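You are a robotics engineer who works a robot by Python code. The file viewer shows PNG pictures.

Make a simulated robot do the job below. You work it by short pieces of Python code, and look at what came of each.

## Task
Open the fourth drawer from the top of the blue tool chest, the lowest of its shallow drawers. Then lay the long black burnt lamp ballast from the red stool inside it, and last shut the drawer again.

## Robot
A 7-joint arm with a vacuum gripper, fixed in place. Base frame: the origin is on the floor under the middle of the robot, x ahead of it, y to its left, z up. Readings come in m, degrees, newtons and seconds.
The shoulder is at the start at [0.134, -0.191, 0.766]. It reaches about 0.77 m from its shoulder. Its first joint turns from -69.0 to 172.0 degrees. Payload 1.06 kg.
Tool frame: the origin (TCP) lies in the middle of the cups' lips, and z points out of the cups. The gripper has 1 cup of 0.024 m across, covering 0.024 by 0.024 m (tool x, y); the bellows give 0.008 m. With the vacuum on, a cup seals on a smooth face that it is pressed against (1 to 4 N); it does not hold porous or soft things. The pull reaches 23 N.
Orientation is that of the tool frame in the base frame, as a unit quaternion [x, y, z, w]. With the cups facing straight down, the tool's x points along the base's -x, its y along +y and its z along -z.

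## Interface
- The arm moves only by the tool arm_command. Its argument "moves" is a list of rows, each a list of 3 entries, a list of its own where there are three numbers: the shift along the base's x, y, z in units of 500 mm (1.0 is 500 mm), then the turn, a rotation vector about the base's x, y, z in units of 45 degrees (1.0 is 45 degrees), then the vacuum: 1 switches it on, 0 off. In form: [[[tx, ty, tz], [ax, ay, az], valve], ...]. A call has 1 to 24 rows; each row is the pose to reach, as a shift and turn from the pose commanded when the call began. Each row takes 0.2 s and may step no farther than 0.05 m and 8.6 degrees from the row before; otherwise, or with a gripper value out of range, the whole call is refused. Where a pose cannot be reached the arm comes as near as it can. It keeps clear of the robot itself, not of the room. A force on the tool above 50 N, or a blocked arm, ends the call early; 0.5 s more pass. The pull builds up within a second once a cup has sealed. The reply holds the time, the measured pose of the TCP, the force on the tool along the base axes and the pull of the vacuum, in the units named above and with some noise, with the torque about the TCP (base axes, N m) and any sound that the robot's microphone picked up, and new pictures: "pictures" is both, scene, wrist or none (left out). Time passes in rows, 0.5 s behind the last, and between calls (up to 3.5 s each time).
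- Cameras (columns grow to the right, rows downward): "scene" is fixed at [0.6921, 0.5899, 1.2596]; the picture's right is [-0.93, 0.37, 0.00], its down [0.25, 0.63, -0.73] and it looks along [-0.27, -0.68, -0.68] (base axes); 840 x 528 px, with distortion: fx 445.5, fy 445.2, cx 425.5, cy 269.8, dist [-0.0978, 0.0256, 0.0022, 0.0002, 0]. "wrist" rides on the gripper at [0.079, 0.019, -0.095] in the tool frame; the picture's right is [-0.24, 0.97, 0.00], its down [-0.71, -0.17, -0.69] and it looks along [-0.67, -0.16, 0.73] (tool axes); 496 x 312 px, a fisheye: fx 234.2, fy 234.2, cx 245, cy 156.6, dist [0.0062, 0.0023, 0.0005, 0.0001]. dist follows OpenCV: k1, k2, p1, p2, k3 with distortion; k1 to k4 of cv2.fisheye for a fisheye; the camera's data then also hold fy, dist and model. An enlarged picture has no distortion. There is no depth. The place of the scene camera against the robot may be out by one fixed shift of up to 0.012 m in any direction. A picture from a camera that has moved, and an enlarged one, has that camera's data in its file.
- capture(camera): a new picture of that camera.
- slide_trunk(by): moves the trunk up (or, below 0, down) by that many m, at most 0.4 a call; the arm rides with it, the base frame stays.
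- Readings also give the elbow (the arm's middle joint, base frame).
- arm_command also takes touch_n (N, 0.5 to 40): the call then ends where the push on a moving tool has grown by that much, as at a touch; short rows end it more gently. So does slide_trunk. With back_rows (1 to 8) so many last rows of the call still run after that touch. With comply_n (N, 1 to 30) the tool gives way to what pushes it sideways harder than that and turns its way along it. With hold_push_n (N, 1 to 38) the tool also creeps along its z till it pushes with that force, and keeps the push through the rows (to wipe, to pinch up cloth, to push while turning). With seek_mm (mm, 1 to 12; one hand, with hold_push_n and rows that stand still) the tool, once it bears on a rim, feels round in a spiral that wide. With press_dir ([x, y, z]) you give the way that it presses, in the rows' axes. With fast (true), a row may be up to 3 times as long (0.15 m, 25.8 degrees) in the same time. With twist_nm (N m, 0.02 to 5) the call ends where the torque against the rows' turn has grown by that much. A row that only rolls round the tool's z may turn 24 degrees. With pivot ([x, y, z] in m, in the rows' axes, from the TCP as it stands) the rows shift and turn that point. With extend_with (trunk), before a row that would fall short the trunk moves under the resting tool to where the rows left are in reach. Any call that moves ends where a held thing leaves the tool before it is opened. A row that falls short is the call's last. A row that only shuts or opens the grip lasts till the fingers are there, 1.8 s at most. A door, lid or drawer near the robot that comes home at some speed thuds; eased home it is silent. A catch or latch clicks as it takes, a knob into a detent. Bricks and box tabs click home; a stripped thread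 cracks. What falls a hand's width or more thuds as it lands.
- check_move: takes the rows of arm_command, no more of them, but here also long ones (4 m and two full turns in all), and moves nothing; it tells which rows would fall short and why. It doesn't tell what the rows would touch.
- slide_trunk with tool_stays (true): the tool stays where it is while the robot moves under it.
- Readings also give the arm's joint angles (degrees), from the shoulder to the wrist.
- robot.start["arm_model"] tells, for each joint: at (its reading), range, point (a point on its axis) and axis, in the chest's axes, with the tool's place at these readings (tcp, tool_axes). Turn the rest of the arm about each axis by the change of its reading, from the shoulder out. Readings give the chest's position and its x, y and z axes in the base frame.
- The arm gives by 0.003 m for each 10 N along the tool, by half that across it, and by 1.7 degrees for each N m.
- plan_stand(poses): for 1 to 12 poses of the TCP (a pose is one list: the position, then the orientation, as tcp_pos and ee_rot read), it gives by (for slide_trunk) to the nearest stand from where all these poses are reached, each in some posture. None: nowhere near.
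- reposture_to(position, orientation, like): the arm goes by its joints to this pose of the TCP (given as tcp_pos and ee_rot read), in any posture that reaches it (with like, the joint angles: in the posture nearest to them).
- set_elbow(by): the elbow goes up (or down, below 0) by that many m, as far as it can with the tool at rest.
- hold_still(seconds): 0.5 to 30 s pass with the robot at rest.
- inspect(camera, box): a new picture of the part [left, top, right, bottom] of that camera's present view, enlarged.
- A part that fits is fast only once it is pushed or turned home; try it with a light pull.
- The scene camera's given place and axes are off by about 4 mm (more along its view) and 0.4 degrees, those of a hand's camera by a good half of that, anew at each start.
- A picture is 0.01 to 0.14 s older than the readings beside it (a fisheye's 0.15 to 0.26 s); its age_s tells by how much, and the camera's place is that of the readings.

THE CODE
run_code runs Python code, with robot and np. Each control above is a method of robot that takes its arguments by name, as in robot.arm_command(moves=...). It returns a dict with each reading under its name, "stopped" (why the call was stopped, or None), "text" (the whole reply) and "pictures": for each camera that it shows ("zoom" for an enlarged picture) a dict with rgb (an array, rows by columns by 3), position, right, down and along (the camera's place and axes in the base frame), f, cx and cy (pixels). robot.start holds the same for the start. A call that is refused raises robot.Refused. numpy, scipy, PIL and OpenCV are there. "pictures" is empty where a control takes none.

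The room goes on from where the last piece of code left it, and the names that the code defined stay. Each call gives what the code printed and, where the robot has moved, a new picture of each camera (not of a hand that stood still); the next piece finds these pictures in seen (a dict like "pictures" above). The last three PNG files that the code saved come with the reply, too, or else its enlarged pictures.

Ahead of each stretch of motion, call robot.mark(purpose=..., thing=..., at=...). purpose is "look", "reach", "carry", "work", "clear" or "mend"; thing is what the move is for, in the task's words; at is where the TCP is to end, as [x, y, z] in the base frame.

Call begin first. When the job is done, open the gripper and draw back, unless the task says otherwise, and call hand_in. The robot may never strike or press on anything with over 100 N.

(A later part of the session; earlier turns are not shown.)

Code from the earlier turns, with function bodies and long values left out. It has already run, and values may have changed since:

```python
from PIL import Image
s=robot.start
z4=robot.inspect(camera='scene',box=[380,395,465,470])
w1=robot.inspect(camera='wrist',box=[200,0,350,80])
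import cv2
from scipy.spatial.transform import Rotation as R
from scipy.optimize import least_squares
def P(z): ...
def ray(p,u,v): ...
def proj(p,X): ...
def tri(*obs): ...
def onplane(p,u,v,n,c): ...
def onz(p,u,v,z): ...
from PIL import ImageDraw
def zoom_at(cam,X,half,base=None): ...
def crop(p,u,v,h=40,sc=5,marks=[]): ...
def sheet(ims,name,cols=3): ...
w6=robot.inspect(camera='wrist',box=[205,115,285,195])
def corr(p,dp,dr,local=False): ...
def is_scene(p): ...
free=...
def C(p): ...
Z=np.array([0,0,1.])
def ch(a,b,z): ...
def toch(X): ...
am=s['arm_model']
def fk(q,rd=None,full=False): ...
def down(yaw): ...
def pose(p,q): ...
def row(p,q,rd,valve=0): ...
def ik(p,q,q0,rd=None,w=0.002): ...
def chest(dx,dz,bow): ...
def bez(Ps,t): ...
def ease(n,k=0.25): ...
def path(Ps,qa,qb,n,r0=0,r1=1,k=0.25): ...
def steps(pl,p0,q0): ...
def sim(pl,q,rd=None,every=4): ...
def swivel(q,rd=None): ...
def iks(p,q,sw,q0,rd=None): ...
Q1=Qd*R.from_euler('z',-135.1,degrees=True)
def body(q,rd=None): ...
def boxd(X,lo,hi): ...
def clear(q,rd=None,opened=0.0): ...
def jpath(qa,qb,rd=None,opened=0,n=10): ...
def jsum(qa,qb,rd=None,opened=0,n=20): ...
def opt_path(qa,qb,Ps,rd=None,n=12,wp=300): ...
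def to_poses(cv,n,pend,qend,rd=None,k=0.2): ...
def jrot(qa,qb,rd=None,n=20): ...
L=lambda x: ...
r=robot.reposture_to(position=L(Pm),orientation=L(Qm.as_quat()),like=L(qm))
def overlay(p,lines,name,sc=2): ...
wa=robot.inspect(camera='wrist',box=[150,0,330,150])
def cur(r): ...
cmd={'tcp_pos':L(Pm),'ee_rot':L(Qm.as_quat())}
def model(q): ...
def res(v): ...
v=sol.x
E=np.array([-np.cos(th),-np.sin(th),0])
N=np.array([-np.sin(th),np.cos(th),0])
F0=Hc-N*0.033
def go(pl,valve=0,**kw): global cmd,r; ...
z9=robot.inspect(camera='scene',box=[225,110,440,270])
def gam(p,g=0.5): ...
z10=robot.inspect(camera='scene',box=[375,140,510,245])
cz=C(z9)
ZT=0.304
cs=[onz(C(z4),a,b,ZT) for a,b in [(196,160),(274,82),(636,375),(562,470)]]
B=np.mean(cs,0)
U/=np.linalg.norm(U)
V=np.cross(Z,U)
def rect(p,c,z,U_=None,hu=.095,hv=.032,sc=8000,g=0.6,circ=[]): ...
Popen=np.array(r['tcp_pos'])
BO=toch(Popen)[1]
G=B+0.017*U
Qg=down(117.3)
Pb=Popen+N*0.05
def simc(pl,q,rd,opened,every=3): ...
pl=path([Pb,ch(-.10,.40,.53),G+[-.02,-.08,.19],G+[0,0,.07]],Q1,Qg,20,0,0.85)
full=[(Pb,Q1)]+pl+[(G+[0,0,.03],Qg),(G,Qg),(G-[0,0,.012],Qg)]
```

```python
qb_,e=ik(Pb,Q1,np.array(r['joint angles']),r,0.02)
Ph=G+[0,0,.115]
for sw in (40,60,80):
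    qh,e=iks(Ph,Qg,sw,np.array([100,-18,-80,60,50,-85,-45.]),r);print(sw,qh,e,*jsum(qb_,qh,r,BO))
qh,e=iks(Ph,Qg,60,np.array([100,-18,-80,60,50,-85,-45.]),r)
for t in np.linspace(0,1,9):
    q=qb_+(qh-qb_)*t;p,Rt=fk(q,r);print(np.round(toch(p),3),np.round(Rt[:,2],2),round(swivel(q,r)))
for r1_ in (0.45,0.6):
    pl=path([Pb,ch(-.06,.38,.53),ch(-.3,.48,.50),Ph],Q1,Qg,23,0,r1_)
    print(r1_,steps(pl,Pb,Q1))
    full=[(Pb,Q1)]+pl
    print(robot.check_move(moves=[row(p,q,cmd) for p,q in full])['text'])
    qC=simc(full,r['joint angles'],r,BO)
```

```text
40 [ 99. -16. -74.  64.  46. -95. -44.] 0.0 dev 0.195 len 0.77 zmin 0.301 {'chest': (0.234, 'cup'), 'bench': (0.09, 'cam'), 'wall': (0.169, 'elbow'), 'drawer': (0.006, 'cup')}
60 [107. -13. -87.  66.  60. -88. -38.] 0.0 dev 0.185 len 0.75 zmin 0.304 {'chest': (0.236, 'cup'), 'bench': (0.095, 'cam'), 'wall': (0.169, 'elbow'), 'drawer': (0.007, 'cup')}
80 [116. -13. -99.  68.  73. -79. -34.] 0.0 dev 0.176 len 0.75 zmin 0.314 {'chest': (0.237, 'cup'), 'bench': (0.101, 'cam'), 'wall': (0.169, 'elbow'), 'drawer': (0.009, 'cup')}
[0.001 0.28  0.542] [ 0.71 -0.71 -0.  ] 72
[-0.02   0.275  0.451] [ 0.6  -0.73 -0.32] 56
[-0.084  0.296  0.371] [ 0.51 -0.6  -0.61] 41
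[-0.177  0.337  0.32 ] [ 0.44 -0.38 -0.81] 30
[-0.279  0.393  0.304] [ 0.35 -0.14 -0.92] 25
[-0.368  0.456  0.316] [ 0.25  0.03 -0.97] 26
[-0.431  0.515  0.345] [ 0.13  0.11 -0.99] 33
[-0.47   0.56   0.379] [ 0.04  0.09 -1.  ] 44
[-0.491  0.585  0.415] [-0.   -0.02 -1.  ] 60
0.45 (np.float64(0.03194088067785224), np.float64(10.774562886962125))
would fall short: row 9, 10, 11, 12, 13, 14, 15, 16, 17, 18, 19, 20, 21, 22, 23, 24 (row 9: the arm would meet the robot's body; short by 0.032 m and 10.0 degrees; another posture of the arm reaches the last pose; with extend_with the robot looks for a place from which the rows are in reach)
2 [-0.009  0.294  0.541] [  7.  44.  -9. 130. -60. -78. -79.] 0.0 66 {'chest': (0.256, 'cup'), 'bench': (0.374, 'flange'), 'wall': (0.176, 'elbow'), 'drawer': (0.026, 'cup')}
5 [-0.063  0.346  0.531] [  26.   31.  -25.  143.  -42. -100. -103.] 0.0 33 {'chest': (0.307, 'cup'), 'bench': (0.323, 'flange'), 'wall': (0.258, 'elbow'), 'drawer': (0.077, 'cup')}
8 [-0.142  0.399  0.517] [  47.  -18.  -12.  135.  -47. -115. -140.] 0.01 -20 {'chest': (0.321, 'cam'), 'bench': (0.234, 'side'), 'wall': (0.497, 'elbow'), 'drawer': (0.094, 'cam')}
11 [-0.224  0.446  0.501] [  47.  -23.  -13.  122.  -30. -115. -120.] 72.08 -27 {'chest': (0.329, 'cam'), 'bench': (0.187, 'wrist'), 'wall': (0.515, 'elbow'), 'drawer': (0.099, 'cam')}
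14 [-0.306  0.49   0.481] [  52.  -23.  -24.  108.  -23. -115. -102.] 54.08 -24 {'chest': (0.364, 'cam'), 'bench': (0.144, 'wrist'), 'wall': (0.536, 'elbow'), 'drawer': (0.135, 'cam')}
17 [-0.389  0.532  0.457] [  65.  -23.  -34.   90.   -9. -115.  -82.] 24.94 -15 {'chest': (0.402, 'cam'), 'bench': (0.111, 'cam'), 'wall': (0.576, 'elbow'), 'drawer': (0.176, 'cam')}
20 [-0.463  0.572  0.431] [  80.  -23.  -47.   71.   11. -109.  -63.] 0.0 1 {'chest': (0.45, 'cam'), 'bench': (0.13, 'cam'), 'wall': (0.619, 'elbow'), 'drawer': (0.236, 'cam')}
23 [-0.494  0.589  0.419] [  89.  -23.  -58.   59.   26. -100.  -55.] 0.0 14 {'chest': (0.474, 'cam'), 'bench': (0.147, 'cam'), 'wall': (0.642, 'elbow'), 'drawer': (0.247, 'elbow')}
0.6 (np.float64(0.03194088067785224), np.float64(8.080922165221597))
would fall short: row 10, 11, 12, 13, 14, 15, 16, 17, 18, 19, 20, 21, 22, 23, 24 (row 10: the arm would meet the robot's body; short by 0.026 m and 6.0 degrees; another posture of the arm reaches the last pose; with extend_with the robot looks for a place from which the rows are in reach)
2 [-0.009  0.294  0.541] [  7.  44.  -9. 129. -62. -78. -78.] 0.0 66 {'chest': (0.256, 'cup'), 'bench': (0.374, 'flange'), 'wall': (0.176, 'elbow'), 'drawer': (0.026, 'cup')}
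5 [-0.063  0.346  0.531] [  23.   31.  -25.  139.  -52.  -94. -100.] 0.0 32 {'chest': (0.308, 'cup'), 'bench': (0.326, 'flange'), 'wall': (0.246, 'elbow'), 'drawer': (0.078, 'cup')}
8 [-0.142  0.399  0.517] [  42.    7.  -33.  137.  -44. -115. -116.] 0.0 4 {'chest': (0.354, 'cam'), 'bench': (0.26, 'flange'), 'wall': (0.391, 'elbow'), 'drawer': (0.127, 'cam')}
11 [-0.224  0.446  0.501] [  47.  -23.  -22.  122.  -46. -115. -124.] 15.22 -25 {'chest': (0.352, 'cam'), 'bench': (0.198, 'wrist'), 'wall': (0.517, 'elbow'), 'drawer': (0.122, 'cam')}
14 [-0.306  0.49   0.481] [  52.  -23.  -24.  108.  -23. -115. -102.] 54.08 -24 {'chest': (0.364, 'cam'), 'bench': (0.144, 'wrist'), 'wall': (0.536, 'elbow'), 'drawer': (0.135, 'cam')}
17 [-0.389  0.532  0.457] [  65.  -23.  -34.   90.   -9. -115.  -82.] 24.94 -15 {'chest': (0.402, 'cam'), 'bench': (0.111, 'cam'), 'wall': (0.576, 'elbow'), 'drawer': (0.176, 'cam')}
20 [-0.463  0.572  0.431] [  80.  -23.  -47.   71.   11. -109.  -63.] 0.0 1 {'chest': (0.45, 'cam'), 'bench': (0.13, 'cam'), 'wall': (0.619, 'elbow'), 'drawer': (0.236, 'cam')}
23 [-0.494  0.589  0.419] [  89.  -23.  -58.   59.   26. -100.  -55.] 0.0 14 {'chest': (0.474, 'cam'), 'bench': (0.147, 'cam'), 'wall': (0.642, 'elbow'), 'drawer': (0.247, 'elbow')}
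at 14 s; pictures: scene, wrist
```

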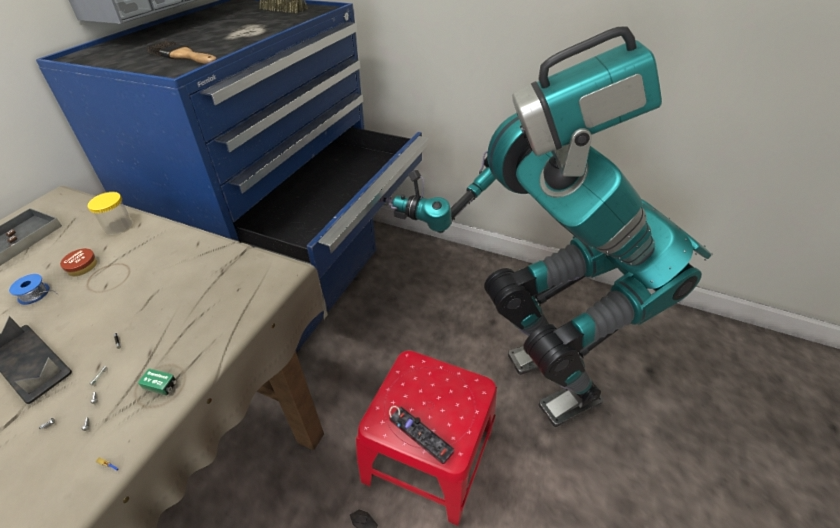

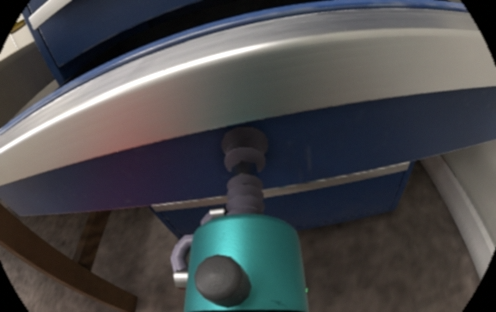

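```python
AX=np.array(am['axis']);AX/=np.linalg.norm(AX,axis=1)[:,None];PT=np.array(am['point']);AT=np.array(am['at'])
KK=[np.array([[0,-a[2],a[1]],[a[2],0,-a[0]],[-a[1],a[0],0]]) for a in AX];KK2=[k@k for k in KK];I3=np.eye(3)
TCP0=np.array(am['tcp']);TA=np.array(am['tool_axes']).T
def fk(q,rd=None,full=False):
    rd=rd or s
    Rm=np.array(rd['chest axes']).T;t=np.array(rd['chest position'],float);pp=np.empty((7,3));ax=np.empty((7,3));d=np.radians(np.array(q)-AT);sn=np.sin(d);cs_=1-np.cos(d)
    for i in range(7):
        pp[i]=Rm@PT[i]+t;ax[i]=Rm@AX[i]
        Rm=Rm@(I3+sn[i]*KK[i]+cs_[i]*KK2[i]);t=pp[i]-Rm@PT[i]
    if full:return Rm@TCP0+t,Rm@TA,pp,ax
    return Rm@TCP0+t,Rm@TA
def fsim(pl,q,rd):
    q=np.array(q,float);out=[]
    for p,rr in pl:
        Rt=rr.as_matrix()
        for it in range(3):
            a,b,pp,ax=fk(q,rd,True);D=Rt@b.T
            e=np.r_[p-a,0.5*np.array([D[2,1]-D[1,2],D[0,2]-D[2,0],D[1,0]-D[0,1]])]
            J=np.r_[np.cross(ax,a-pp).T,ax.T]
            q=q+np.degrees(J.T@np.linalg.solve(J@J.T+1e-6*np.eye(6),e))*(0.5 if it==0 else 1)
        out.append(q)
    return np.array(out)
def path2(Ps,qa,qb,n,bump,r0=0,r1=1,k=0.25):
    pl=path(Ps,qa,qb,n,r0,r1,k)
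    return [(p,R.from_rotvec(np.radians(bump)*4*u*(1-u))*q) for (p,q),u in zip(pl,ease(n,k))]
resu=[]
for yaw in (117.3,160,207.3):
  for bz in (0,20,40):
    for (c1,c2) in [((-.06,.36,.53),(-.3,.44,.48)),((-.06,.33,.46),(-.3,.42,.40)),((-.15,.32,.55),(-.35,.42,.50))]:
        pl=path2([Pb,ch(*c1),ch(*c2),Ph],Q1,down(yaw),23,np.array([0,0,bz]))
        qs=fsim([(Pb,Q1)]+pl,r['joint angles'],r);sw=[swivel(q,r) for q in qs]
        print(yaw,bz,c1,'step %.3f %.1f'%steps(pl,Pb,Q1),'minsw %.0f end %.0f minj2 %.0f minj6 %.0f'%(min(sw),sw[-1],qs[:,1].min(),qs[:,5].min()),np.round(qs[-1]))
```

```text
117.3 0 (-0.06, 0.36, 0.53) step 0.032 4.8 minsw -37 end -37 minj2 -43 minj6 -110 [ 79. -43. -19.  47. -22. -96. -78.]
117.3 0 (-0.06, 0.33, 0.46) step 0.032 4.8 minsw -35 end -35 minj2 -42 minj6 -104 [ 79. -42. -21.  48. -20. -96. -77.]
117.3 0 (-0.15, 0.32, 0.55) step 0.032 4.8 minsw -34 end -34 minj2 -42 minj6 -113 [ 79. -42. -21.  48. -19. -96. -77.]
117.3 20 (-0.06, 0.36, 0.53) step 0.032 5.9 minsw -32 end -32 minj2 -41 minj6 -109 [ 80. -41. -23.  48. -17. -97. -76.]
117.3 20 (-0.06, 0.33, 0.46) step 0.032 5.9 minsw -30 end -30 minj2 -40 minj6 -104 [ 80. -40. -25.  49. -15. -97. -75.]
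117.3 20 (-0.15, 0.32, 0.55) step 0.032 5.9 minsw -28 end -28 minj2 -39 minj6 -112 [ 80. -39. -27.  49. -12. -98. -74.]
117.3 40 (-0.06, 0.36, 0.53) step 0.032 8.0 minsw -22 end -22 minj2 -37 minj6 -111 [ 81. -37. -32.  51.  -7. -99. -72.]
117.3 40 (-0.06, 0.33, 0.46) step 0.032 8.0 minsw -21 end -21 minj2 -36 minj6 -106 [ 81. -36. -33.  51.  -6. -99. -71.]
117.3 40 (-0.15, 0.32, 0.55) step 0.032 8.0 minsw -16 end -16 minj2 -34 minj6 -113 [  81.  -34.  -37.   52.   -1. -100.  -69.]
160 0 (-0.06, 0.36, 0.53) step 0.032 4.9 minsw -25 end -25 minj2 -38 minj6 -110 [  80.  -38.  -30.   50.  -10.  -98. -115.]
160 0 (-0.06, 0.33, 0.46) step 0.032 4.9 minsw -22 end -22 minj2 -37 minj6 -104 [  80.  -37.  -32.   51.   -7.  -99. -114.]
160 0 (-0.15, 0.32, 0.55) step 0.032 4.9 minsw -21 end -21 minj2 -36 minj6 -112 [  81.  -36.  -33.   51.   -6.  -99. -114.]
160 20 (-0.06, 0.36, 0.53) step 0.032 6.1 minsw -16 end -16 minj2 -34 minj6 -111 [  81.  -34.  -37.   52.   -1. -100. -112.]
160 20 (-0.06, 0.33, 0.46) step 0.032 6.1 minsw -14 end -14 minj2 -33 minj6 -106 [  82.  -33.  -39.   53.    1. -100. -111.]
160 20 (-0.15, 0.32, 0.55) step 0.032 6.1 minsw -10 end -10 minj2 -32 minj6 -112 [  83.  -32.  -42.   54.    4. -100. -109.]
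160 40 (-0.06, 0.36, 0.53) step 0.032 8.2 minsw -2 end -2 minj2 -29 minj6 -110 [  84.  -29.  -47.   56.   12. -101. -105.]
160 40 (-0.06, 0.33, 0.46) step 0.032 8.2 minsw -1 end -1 minj2 -28 minj6 -106 [  85.  -28.  -48.   56.   12. -101. -105.]
160 40 (-0.15, 0.32, 0.55) step 0.032 8.2 minsw 5 end 5 minj2 -26 minj6 -110 [  86.  -26.  -52.   57.   18. -101. -102.]
207.3 0 (-0.06, 0.36, 0.53) step 0.032 5.9 minsw -7 end -7 minj2 -31 minj6 -109 [  83.  -31.  -44.   54.    7. -101. -155.]
207.3 0 (-0.06, 0.33, 0.46) step 0.032 5.9 minsw -4 end -4 minj2 -30 minj6 -105 [  84.  -30.  -46.   55.    9. -101. -154.]
207.3 0 (-0.15, 0.32, 0.55) step 0.032 5.9 minsw -1 end -1 minj2 -28 minj6 -111 [  85.  -28.  -48.   56.   12. -101. -152.]
207.3 20 (-0.06, 0.36, 0.53) step 0.032 7.6 minsw 6 end 6 minj2 -26 minj6 -108 [  87.  -26.  -53.   58.   19. -101. -149.]
207.3 20 (-0.06, 0.33, 0.46) step 0.032 7.6 minsw 8 end 8 minj2 -25 minj6 -104 [  87.  -25.  -54.   58.   20. -100. -148.]
207.3 20 (-0.15, 0.32, 0.55) step 0.032 7.6 minsw 13 end 13 minj2 -23 minj6 -108 [  89.  -23.  -58.   59.   25. -100. -145.]
207.3 40 (-0.06, 0.36, 0.53) step 0.032 9.9 minsw 21 end 21 minj2 -21 minj6 -104 [  91.  -21.  -63.   61.   32.  -99. -142.]
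207.3 40 (-0.06, 0.33, 0.46) step 0.032 9.9 minsw 23 end 23 minj2 -20 minj6 -101 [  92.  -20.  -64.   61.   33.  -99. -141.]
207.3 40 (-0.15, 0.32, 0.55) step 0.032 9.9 minsw 28 end 28 minj2 -19 minj6 -102 [  94.  -19.  -67.   62.   37.  -98. -139.]
at 14 s; pictures: none, as the robot has not moved
```

```python
cands={}
for yaw in (117.3,160,207.3):
  for bz in (0,20,35):
    for ci,(c1,c2) in enumerate([((-.06,.33,.46),(-.3,.42,.40)),((-.15,.32,.55),(-.35,.42,.50)),((-.2,.30,.53),(-.36,.40,.46))]):
        pl=path2([Pb,ch(*c1),ch(*c2),Ph],Q1,down(yaw),23,np.array([0,0,bz]))
        t_=robot.check_move(moves=[row(p,q,cmd) for p,q in [(Pb,Q1)]+pl])['text'];cands[yaw,bz,ci]=pl
        print(yaw,bz,ci,'step %.3f %.1f'%steps(pl,Pb,Q1),t_[t_.find('('):][:110] if '(' in t_ else t_)
```

```text
117.3 0 0 step 0.032 4.8 every row is in reach
117.3 0 1 step 0.032 4.8 every row is in reach
117.3 0 2 step 0.033 4.8 every row is in reach
117.3 20 0 step 0.032 5.9 every row is in reach
117.3 20 1 step 0.032 5.9 every row is in reach
117.3 20 2 step 0.033 5.9 every row is in reach
117.3 35 0 step 0.032 7.4 every row is in reach
117.3 35 1 step 0.032 7.4 every row is in reach
117.3 35 2 step 0.033 7.4 every row is in reach
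160 0 0 step 0.032 4.9 every row is in reach
160 0 1 step 0.032 4.9 every row is in reach
160 0 2 step 0.033 4.9 every row is in reach
160 20 0 step 0.032 6.1 every row is in reach
160 20 1 step 0.032 6.1 every row is in reach
160 20 2 step 0.033 6.1 every row is in reach
160 35 0 step 0.032 7.6 every row is in reach
160 35 1 step 0.032 7.6 every row is in reach
160 35 2 step 0.033 7.6 every row is in reach
207.3 0 0 step 0.032 5.9 every row is in reach
207.3 0 1 step 0.032 5.9 every row is in reach
207.3 0 2 step 0.033 5.9 every row is in reach
207.3 20 0 step 0.032 7.6 every row is in reach
207.3 20 1 step 0.032 7.6 every row is in reach
207.3 20 2 step 0.033 7.6 every row is in reach
207.3 35 0 step 0.032 9.3 every row is in reach
207.3 35 1 step 0.032 9.3 every row is in reach
207.3 35 2 step 0.033 9.3 every row is in reach
at 14 s; pictures: scene, wrist
```

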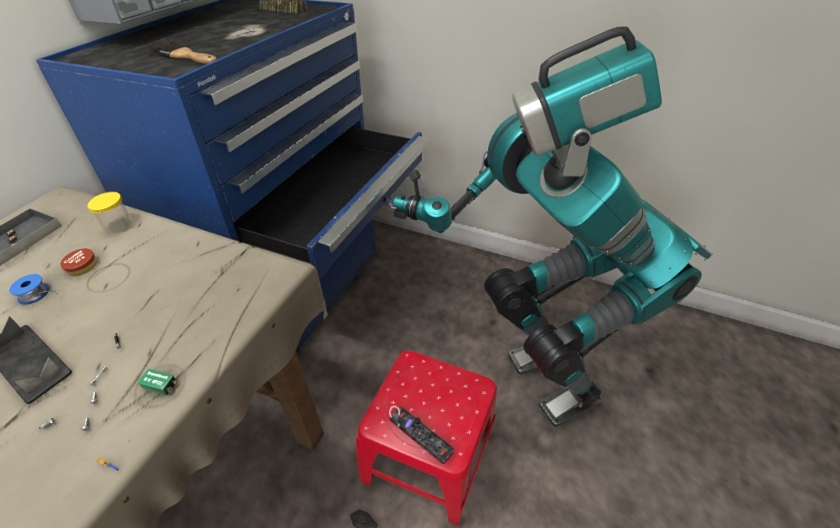

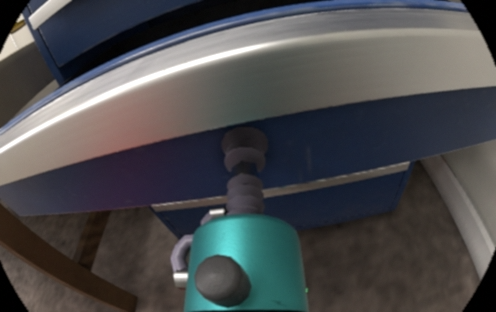

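```python
pl=path2([Pb,ch(-.13,.34,.54),ch(-.33,.44,.49),Ph],Q1,Qg,20,np.array([0,0,20]))
print(steps(pl,Pb,Q1))
qC=simc([(Pb,Q1)]+pl,r['joint angles'],r,BO,2)
print(robot.check_move(moves=[row(p,q,cmd) for p,q in [(Pb,Q1)]+pl+[(G+[0,0,h],Qg) for h in (.05,.02,-.003)]])['text'])
plA=pl
```

```text
(np.float64(0.0366253520407353), np.float64(6.795539847691767))
1 [-0.004  0.282  0.542] [  5.  46.  -7. 126. -65. -76. -74.] 0.0 71 {'chest': (0.244, 'cup'), 'bench': (0.379, 'flange'), 'wall': (0.171, 'elbow'), 'drawer': (0.014, 'cup')}
3 [-0.043  0.3    0.54 ] [ 12.  44. -14. 131. -60. -76. -82.] 0.0 61 {'chest': (0.262, 'cup'), 'bench': (0.352, 'flange'), 'wall': (0.188, 'elbow'), 'drawer': (0.032, 'cup')}
5 [-0.104  0.33   0.533] [ 25.  37. -27. 135. -51. -81. -98.] 0.0 41 {'chest': (0.292, 'cup'), 'bench': (0.304, 'cup'), 'wall': (0.236, 'elbow'), 'drawer': (0.062, 'cup')}
7 [-0.168  0.364  0.521] [  38.   25.  -37.  135.  -44.  -91. -110.] 0.0 23 {'chest': (0.325, 'cup'), 'bench': (0.242, 'cup'), 'wall': (0.313, 'elbow'), 'drawer': (0.095, 'cup')}
9 [-0.231  0.399  0.507] [  47.   11.  -43.  128.  -40. -101. -116.] 0.0 11 {'chest': (0.36, 'cup'), 'bench': (0.187, 'cup'), 'wall': (0.396, 'elbow'), 'drawer': (0.13, 'cup')}
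11 [-0.292  0.436  0.491] [  54.   -2.  -44.  116.  -36. -108. -115.] 0.0 2 {'chest': (0.375, 'cam'), 'bench': (0.148, 'cup'), 'wall': (0.47, 'elbow'), 'drawer': (0.145, 'cam')}
13 [-0.351  0.476  0.473] [  59.  -14.  -42.  101.  -32. -111. -109.] 0.0 -6 {'chest': (0.392, 'cam'), 'bench': (0.116, 'cam'), 'wall': (0.532, 'elbow'), 'drawer': (0.163, 'cam')}
15 [-0.408  0.517  0.453] [  66.  -23.  -41.   85.  -22. -112.  -95.] 0.0 -10 {'chest': (0.415, 'cam'), 'bench': (0.106, 'cam'), 'wall': (0.581, 'elbow'), 'drawer': (0.195, 'cam')}
17 [-0.459  0.558  0.433] [  79.  -23.  -49.   70.    4. -109.  -71.] 0.01 1 {'chest': (0.447, 'cam'), 'bench': (0.125, 'cam'), 'wall': (0.617, 'elbow'), 'drawer': (0.234, 'cam')}
19 [-0.49   0.585  0.421] [  88.  -23.  -57.   61.   23. -101.  -57.] 0.0 12 {'chest': (0.47, 'cam'), 'bench': (0.144, 'cam'), 'wall': (0.638, 'elbow'), 'drawer': (0.25, 'elbow')}
20 [-0.494  0.589  0.419] [  89.  -23.  -58.   59.   26. -100.  -55.] 0.0 14 {'chest': (0.474, 'cam'), 'bench': (0.147, 'cam'), 'wall': (0.642, 'elbow'), 'drawer': (0.247, 'elbow')}
would fall short: row 24 (row 24: joint 2 at its end (1 is at the shoulder); short by 0.011 m and 0.0 degrees; the last pose is in reach with the trunk moved by -0.05 m; with extend_with the robot looks for a place from which the rows are in reach)
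at 14 s; pictures: scene, wrist
```

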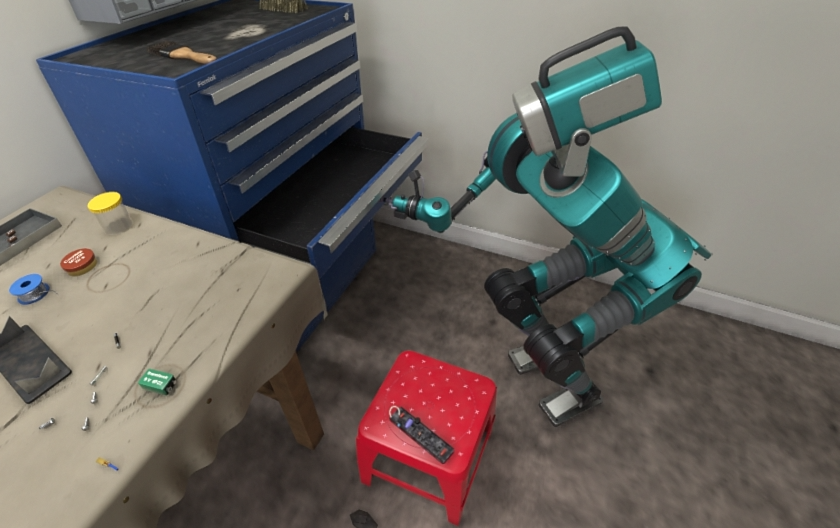

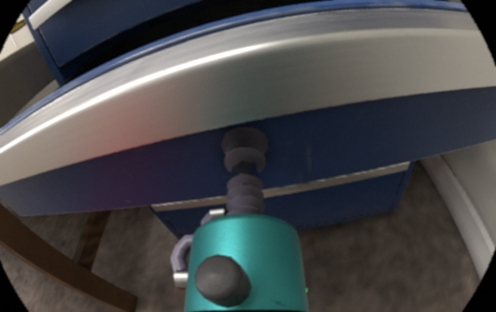

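```python
robot.mark(purpose='clear',thing='fourth drawer of the blue tool chest',at=L(Pb))
go([(Popen,Q1)]+[(Popen+N*0.05*u,Q1) for u in (0.04,0.25,0.6,0.88,1)],0)
if not r['stopped'] and r['pull']<2:
    ck=robot.check_move(moves=[row(p,q,cmd) for p,q in plA])['text'];print(ck)
    if 'every row' in ck:
        robot.mark(purpose='reach',thing='long black burnt lamp ballast',at=L(G))
        go(plA,0)
```

```text
t: 15.2
tcp_pos: [0.3897, -0.4048, 0.5422]
ee_rot: [0.654, -0.269, 0.653, 0.272]
wrist_force: [0.8, -0.3, -0.3]
moment: [0.01, 0.01, 0.02]
pull: 0.1
joint angles: [4.9, 46.1, -6.4, 125.2, -65.5, -75.6, -73.1]
elbow: [0.0147, -0.4066, 0.5904]
joints allow a turn about the tool's z of: [240.0, -110.0]
trunk travel left (down, up): [-0.069, 0.424]
chest position: [0.1208, -0.0002, 0.7807]
chest axes: [[0.6911, 0.0, -0.7228], [0.0, 1.0, 0.0], [0.7228, 0.0, 0.6911]] 
STOP: None chest frame [-0.0001  0.2815  0.5422]
every row is in reach
t: 19.6
tcp_pos: [0.5205, 0.1633, 0.418]
ee_rot: [0.855, -0.519, 0.0, 0.002]
wrist_force: [1.0, 0.6, 0.9]
moment: [0.03, -0.02, -0.02]
pull: 0.0
joint angles: [88.8, -23.7, -57.3, 58.6, 24.5, -100.1, -55.8]
elbow: [0.3265, -0.0504, 0.5801]
joints allow a turn about the tool's z of: [220.0, -130.0]
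trunk travel left (down, up): [-0.069, 0.424]
chest position: [0.1209, -0.0002, 0.7804]
chest axes: [[0.6909, 0.0, -0.723], [0.0, 1.0, 0.0], [0.723, 0.0, 0.6909]] 
STOP: None chest frame [-0.4947  0.59    0.418 ]
at 20 s; pictures: scene, wrist
```

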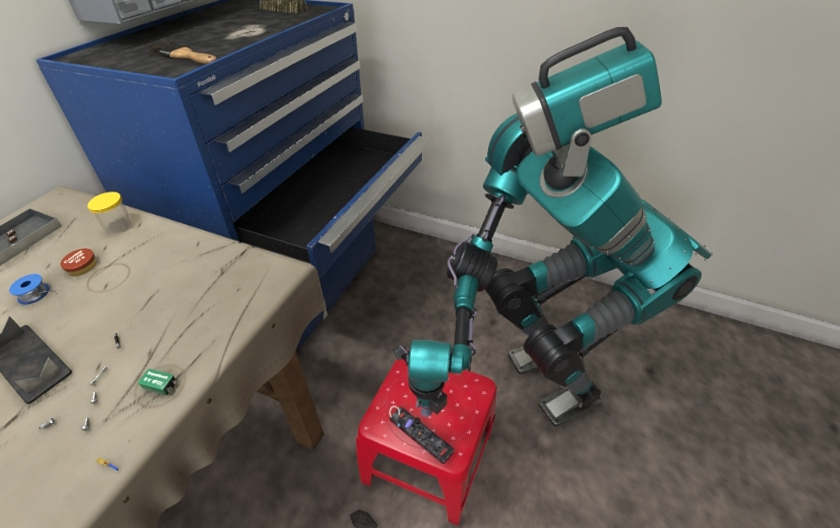

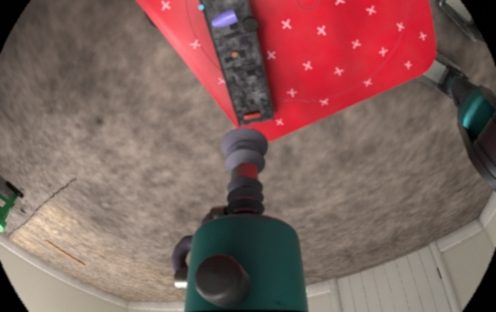

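```python
r2=r
wd=robot.inspect(camera='wrist',box=[185,0,305,130])
we=robot.inspect(camera='wrist',box=[210,35,280,105])
sheet([rect(z4,B,ZT,circ=[(.017,0)]),rect(wd,B,ZT,circ=[(.017,0)])],'a.png',1)
gam(wd,0.7).resize((992,992),Image.BICUBIC).save('b.png')
```

```text
at 20 s; pictures: a.png, b.png
```

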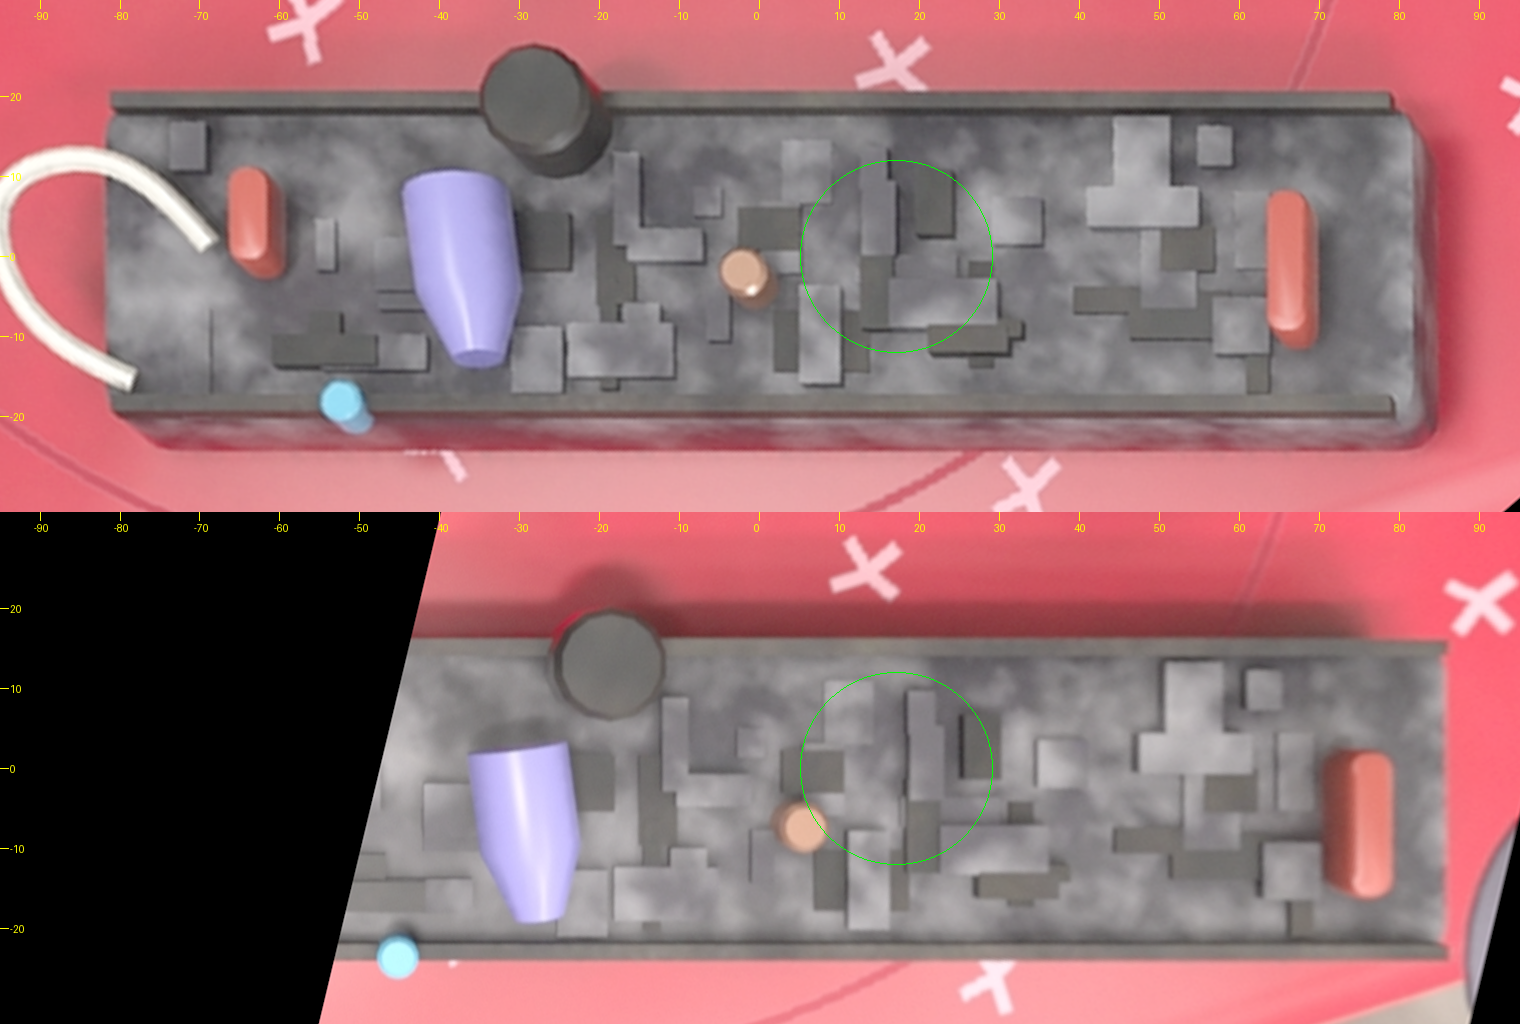

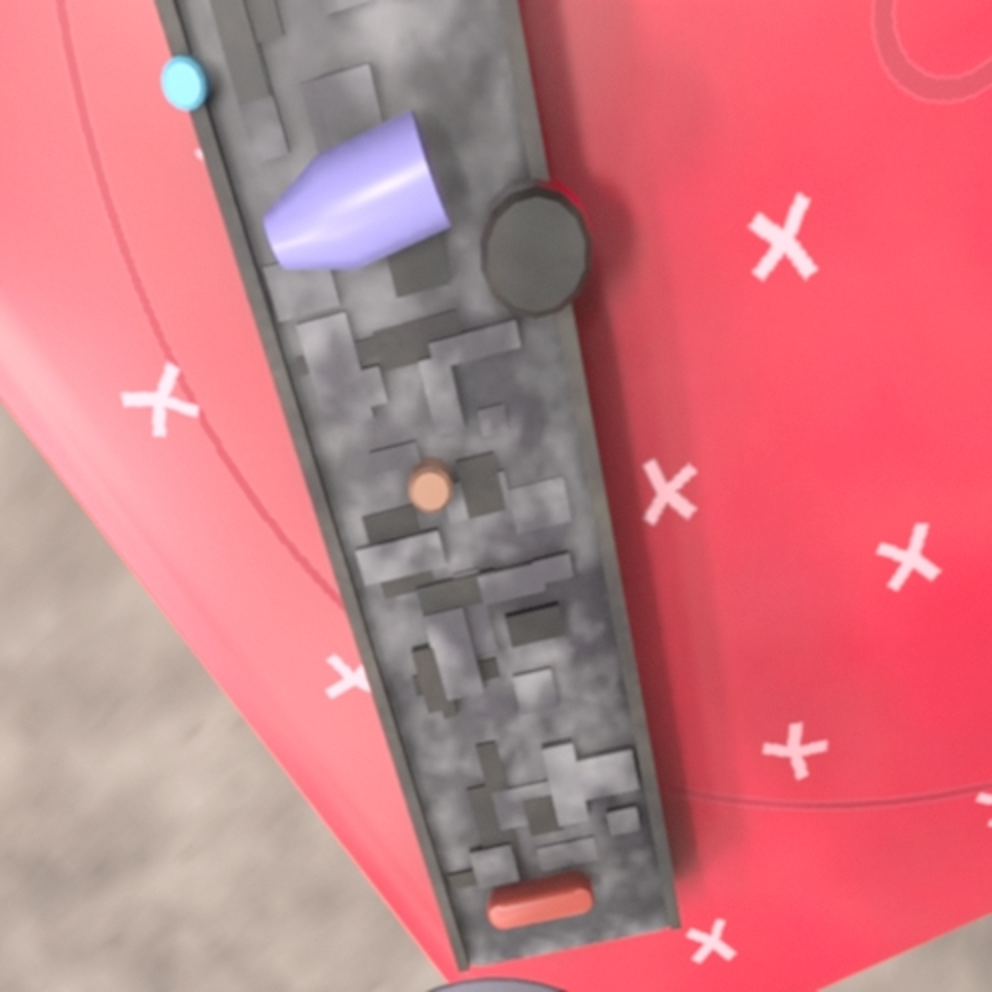

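```python
def unrect(p,c,z,x,y,hu=.095,hv=.032,sc=8000):
    X=np.r_[c[:2],z]+(x/sc-hu)*U+(hv-y/sc)*V
    return (p,)+tuple(proj(C(p),X)[0])
new={'f1':((1198,126),(1246,669-512)),'f2':((1086,187),(1139,733-512)),'f3':((799,383),(848,929-512)),'f4':((613,153),(662,698-512)),'f5':((738,208),(782,749-512)),'rail1':((1392,94),(1447,641-512)),'rail2':((1392,411),(1447,960-512)),'x1':((894,62),(868,571-512)),'pin':((743,271),(804,829-512))}
for k,(a,b) in new.items(): free[k]=(unrect(z4,B,ZT,*a),unrect(wd,B,ZT,*b))
free['c1']=((z4,680,411),(w1,398,92),(wd,711/2-.25,942/2-.25))
free['pin']=free['pin']+((w1,318,215),);free.pop('cop',None)
free['blu']=((z4,258,207),(w1,281,271),(wd,183/2-.25,83/2-.25))
names=list(free);views=[P(w1)['position'],P(wa)['position'],P(wd)['position']]
ang=np.linspace(0,2*np.pi,200)
ring=np.array(s['tcp_pos'])+0.012*np.c_[np.cos(ang),np.sin(ang),0*ang]
uv=proj(w6,ring);print(uv.min(0),uv.max(0))
res0=res
def res2(v):
    uv=proj(corr(w6,v[6:9],v[9:12],True),ring)
    return np.r_[res0(v),((uv[:,0].min()+uv[:,0].max())/2-248.5)/2,(uv[:,1].min()-82)/4]
v0=np.r_[np.zeros(12),v[12:18],np.zeros(6*len(views)),np.concatenate([tri(*[(C(p),a,b) for p,a,b in free[k]])[0] for k in names])]
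sol=least_squares(res2,v0,loss='soft_l1',x_scale=0.003,max_nfev=40);v2=sol.x
print(v2[:3],np.degrees(v2[3:6]),v2[6:9],np.degrees(v2[9:12]));print(v2[12:18],np.degrees(v2[15]));print(v2[18:36].reshape(-1,6))
XX=dict(zip(names,v2[36:].reshape(-1,3)))
for k in XX:print(k,XX[k])
print(np.round(sol.fun,1))
```

```text
[110.917   74.3456] [384.0409 283.0428]
[ 0.0069  0.0093 -0.002 ] [ 0.0032  0.061  -0.4191] [-0.0002 -0.0002 -0.0014] [ 0.1515  0.0223 -0.0049]
[ 0.7721 -0.3747  0.5812  0.7871  0.5846  0.1083] 45.095869684685354
[[ 0.0001  0.     -0.0001  0.0001  0.0017  0.0011]
 [-0.0002  0.0001  0.0002 -0.0004 -0.0017 -0.0008]
 [-0.0002 -0.0004 -0.0003  0.0012 -0.0002 -0.0003]]
sc [0.4806 0.0846 0.2905]
blu [0.5692 0.1148 0.3096]
c1 [0.4634 0.2237 0.2925]
c2 [0.6402 0.0854 0.2915]
tack1 [0.7594 0.0477 0.6716]
tack2 [0.8721 0.1615 0.6716]
h6fb [ 0.359  -0.7848  0.2377]
g34 [ 0.8135 -0.3822  0.6099]
g23 [ 0.8137 -0.3794  0.7189]
g12 [ 0.8142 -0.3797  0.8261]
leg [ 0.7826 -0.0644 -0.0011]
cf [ 0.3492 -0.8501 -0.0093]
g45 [ 0.8169 -0.3825  0.499 ]
f1 [0.4892 0.1928 0.3066]
f2 [0.5026 0.1842 0.3074]
f3 [0.5407 0.1634 0.307 ]
f4 [0.5258 0.1297 0.3072]
f5 [0.5245 0.1461 0.306 ]
rail1 [0.4748 0.2129 0.3075]
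rail2 [0.51   0.231  0.3074]
x1 [0.4971 0.1492 0.2934]
pin [0.5321 0.152  0.3096]
[ 1.   1.3 -0.3  0.   0.2 -1.4 -0.1 -0.1 -0.7  0.8  0.1 -0.   0.3  0.1
 -0.1 -0.3  0.3  0.5 -0.3 -0.7 -0.5  0.1  1.   0.6 -0.2 -1.  -0.4  0.7
 -0.1 -0.2 -0.2 -0.6  0.  -1.1  0.1 -0.3 -0.2 -0.3  0.6 -0.4 -0.   0.3
 -0.3  0.6 -0.2 -0.1 -0.1  0.5 -0.6  0.4  0.3  0.5  1.  -0.7  0.2 -0.
  0.3 -1.2  0.7  0.4 -0.  -0.8 -0.4  1.8 -0.6  0.2  0.1  0.  -0.1  0.2
  0.2 -0.   0.2 -0.5 -0.3 -0.1 -0.2  0.1  0.6  0.1  0.4 -0.1 -0.1 -0.1
  0.2 -0.4 -0.2 -0.2  0.2 -0.4  0.1  0.1 -0.2  0.3  0.4 -0.1 -0.7 -0.7
 -0.3 -0.3 -0.   0.  -0.5  0.5 -0.2  0.4  0.1  0.6 -0.3  0.6  0.   0.2
 -0.1  0.1  0.9 -1.5  5.8  3.8 -0.  -0.1 -0.2 -0.7 -0.2 -0.2 -0.3  0.8
 -0.1  0.8  0.1 -0.1 -0.1 -0.   0.2 -0.1 -0.2 -0.1  0.2 -0.  -0.2 -0.1
  0.3 -0.1 -0.2 -0.1  0.3 -0.1 -0.2 -0.1 -0.1  0.   0.1  0.  -0.   0.
  0.   0.  -0.5  0.2  0.5  0.1 -0.2 -0.   0.2 -0.1  0.8 -0.1 -0.8  0.3
 -1.   0.8 -0.4  0.1  0.2]
at 20 s; pictures: none, as the robot has not moved
```

```python
CV=v2[:12].copy();ZT=0.3065
B=(XX['rail1']+XX['rail2'])/2-0.080*U;B[2]=ZT
G=B+0.0175*U;print(B,G)
robot.mark(purpose='reach',thing='long black burnt lamp ballast',at=L(G))
r=robot.slide_trunk(by=-0.05,touch_n=5);print(r['text'],r['stopped'])
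cmd={'tcp_pos':r['tcp_pos'],'ee_rot':r['ee_rot']}
```

```text
[0.5291 0.1509 0.3065] [0.5211 0.1664 0.3065]
t: 23.1
tcp_pos: [0.5214, 0.1623, 0.3697]
ee_rot: [0.855, -0.519, 0.0, 0.001]
wrist_force: [-0.6, -0.6, -0.1]
moment: [0.03, -0.03, -0.02]
pull: 0.0
joint angles: [87.1, -23.5, -56.9, 61.0, 21.8, -100.8, -55.8]
elbow: [0.325, -0.0485, 0.5251]
trunk travel left (down, up): [-0.019, 0.474]
chest position: [0.1328, 0.001, 0.7371]
chest axes: [[0.6735, 0.0, -0.7392], [0.0, 1.0, 0.0], [0.7392, 0.0, 0.6735]] None
at 23 s; pictures: scene, wrist
```

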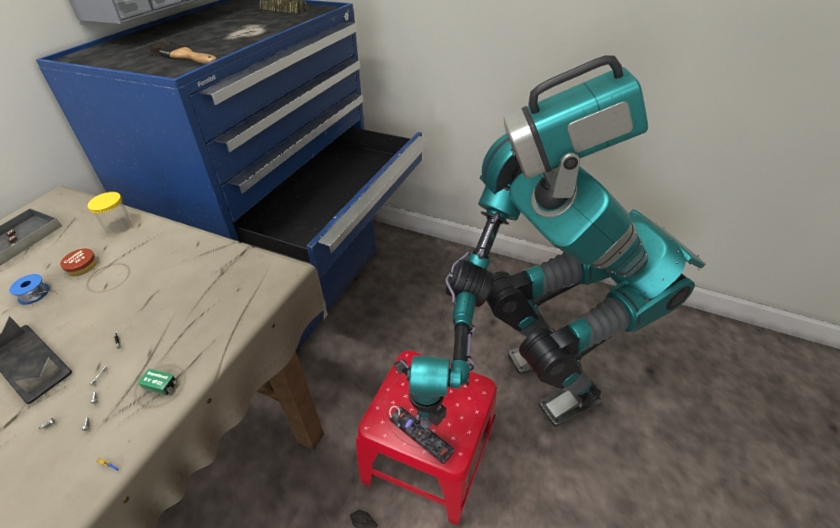

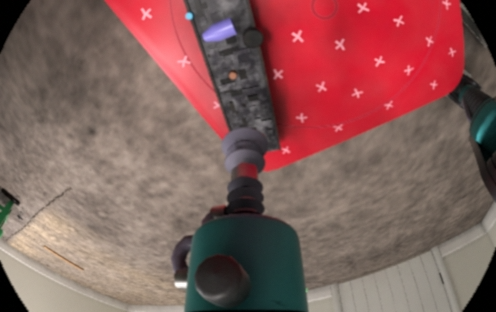

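```python
wf=robot.inspect(camera='wrist',box=[175,10,305,160])
sheet([rect(wf,B,ZT,circ=[(.0175,0)]),rect(wd,B,ZT,circ=[(.0175,0)])],'a.png',1)
print(robot.check_move(moves=[row(G+[0,0,h],Qg,cmd) for h in (.04,.02,.01,0,-.008,-.015)])['text'])
```

```text
every row is in reach
at 23 s; pictures: scene, wrist, a.png
```

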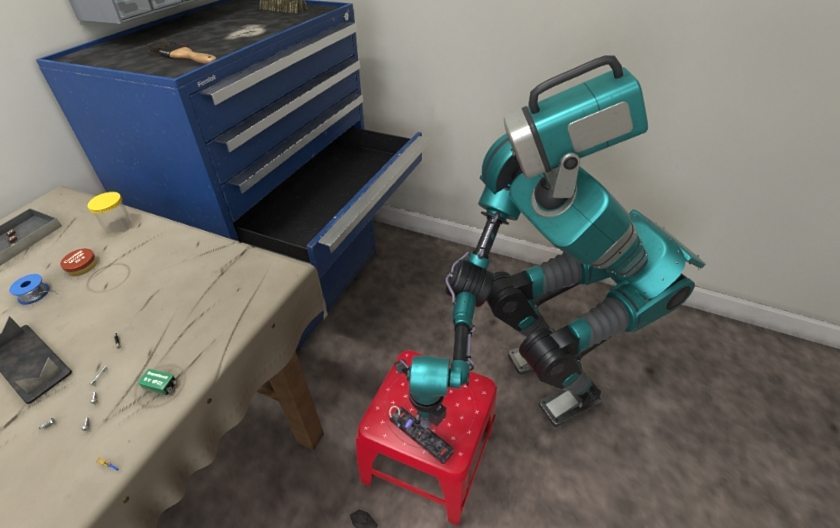

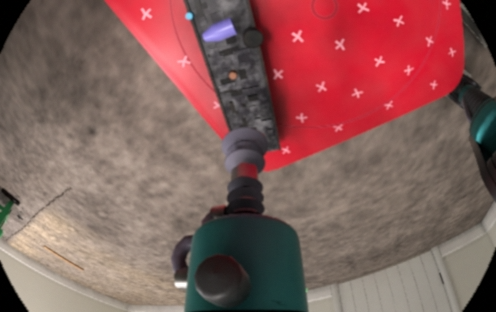

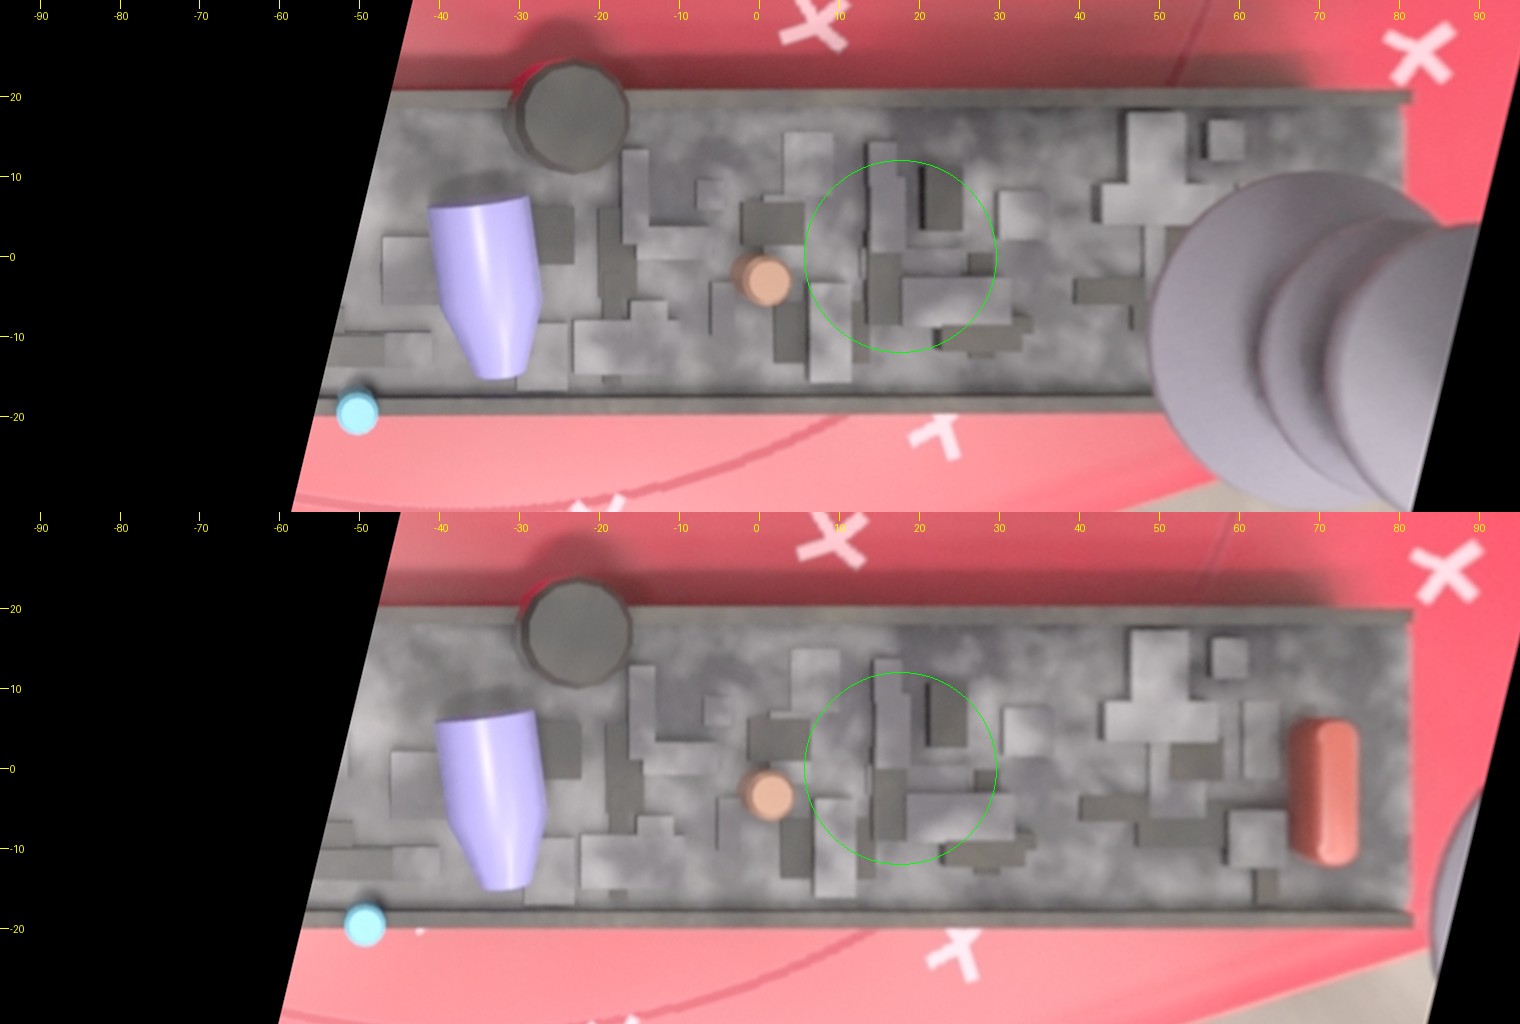

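```python
G=B+0.0185*U
pc=np.array(cmd['tcp_pos'])
robot.mark(purpose='reach',thing='long black burnt lamp ballast',at=L(G))
go(path([pc,G+[0,0,.035],G+[0,0,.011]],Qg,Qg,4,k=0.4),0)
err=np.array(r['tcp_pos'])-(G+[0,0,.011]);print('err',err)
if not r['stopped'] and np.linalg.norm(err[:2])<0.003:
    go([(G+[0,0,h],Qg) for h in np.arange(.008,-.0105,-.003)],1,touch_n=4)
```

```text
t: 24.4
tcp_pos: [0.5202, 0.1683, 0.3166]
ee_rot: [0.855, -0.519, 0.0, -0.002]
wrist_force: [0.1, 0.3, 0.9]
moment: [-0.01, -0.03, 0.04]
pull: 0.0
joint angles: [90.7, -21.4, -69.3, 52.7, 32.9, -88.6, -51.5]
elbow: [0.3366, -0.0561, 0.5297]
joints allow a turn about the tool's z of: [220.0, -130.0]
trunk travel left (down, up): [-0.019, 0.474]
chest position: [0.1313, 0.0003, 0.7376]
chest axes: [[0.6734, 0.0, -0.7393], [0.0, 1.0, 0.0], [0.7393, 0.0, 0.6734]] 
STOP: None chest frame [-0.498   0.5938  0.3166]
err [-0.0004  0.001  -0.0009]
t: 26.0
tcp_pos: [0.5187, 0.1681, 0.306]
ee_rot: [0.855, -0.519, 0.001, -0.001]
wrist_force: [-0.2, -0.6, -0.1]
moment: [-0.01, 0.0, 0.03]
pull: 22.9
joint angles: [92.2, -21.3, -73.4, 50.0, 36.7, -85.1, -50.5]
elbow: [0.3403, -0.0577, 0.5342]
joints allow a turn about the tool's z of: [220.0, -130.0]
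trunk travel left (down, up): [-0.019, 0.473]
chest position: [0.1321, 0.001, 0.737]
chest axes: [[0.6734, 0.0, -0.7393], [0.0, 1.0, 0.0], [0.7393, 0.0, 0.6734]]
stopped in row 5: the force on the tool changed by as much as was asked; the commanded pose now lies on the row's line, as far along as the tool got 
STOP: stopped in row 5: the force on the tool changed by as much as was asked; the commanded pose now lies on the row's line, as far along as the tool got chest frame [-0.4968  0.5947  0.306 ]
at 26 s; pictures: scene, wrist
```

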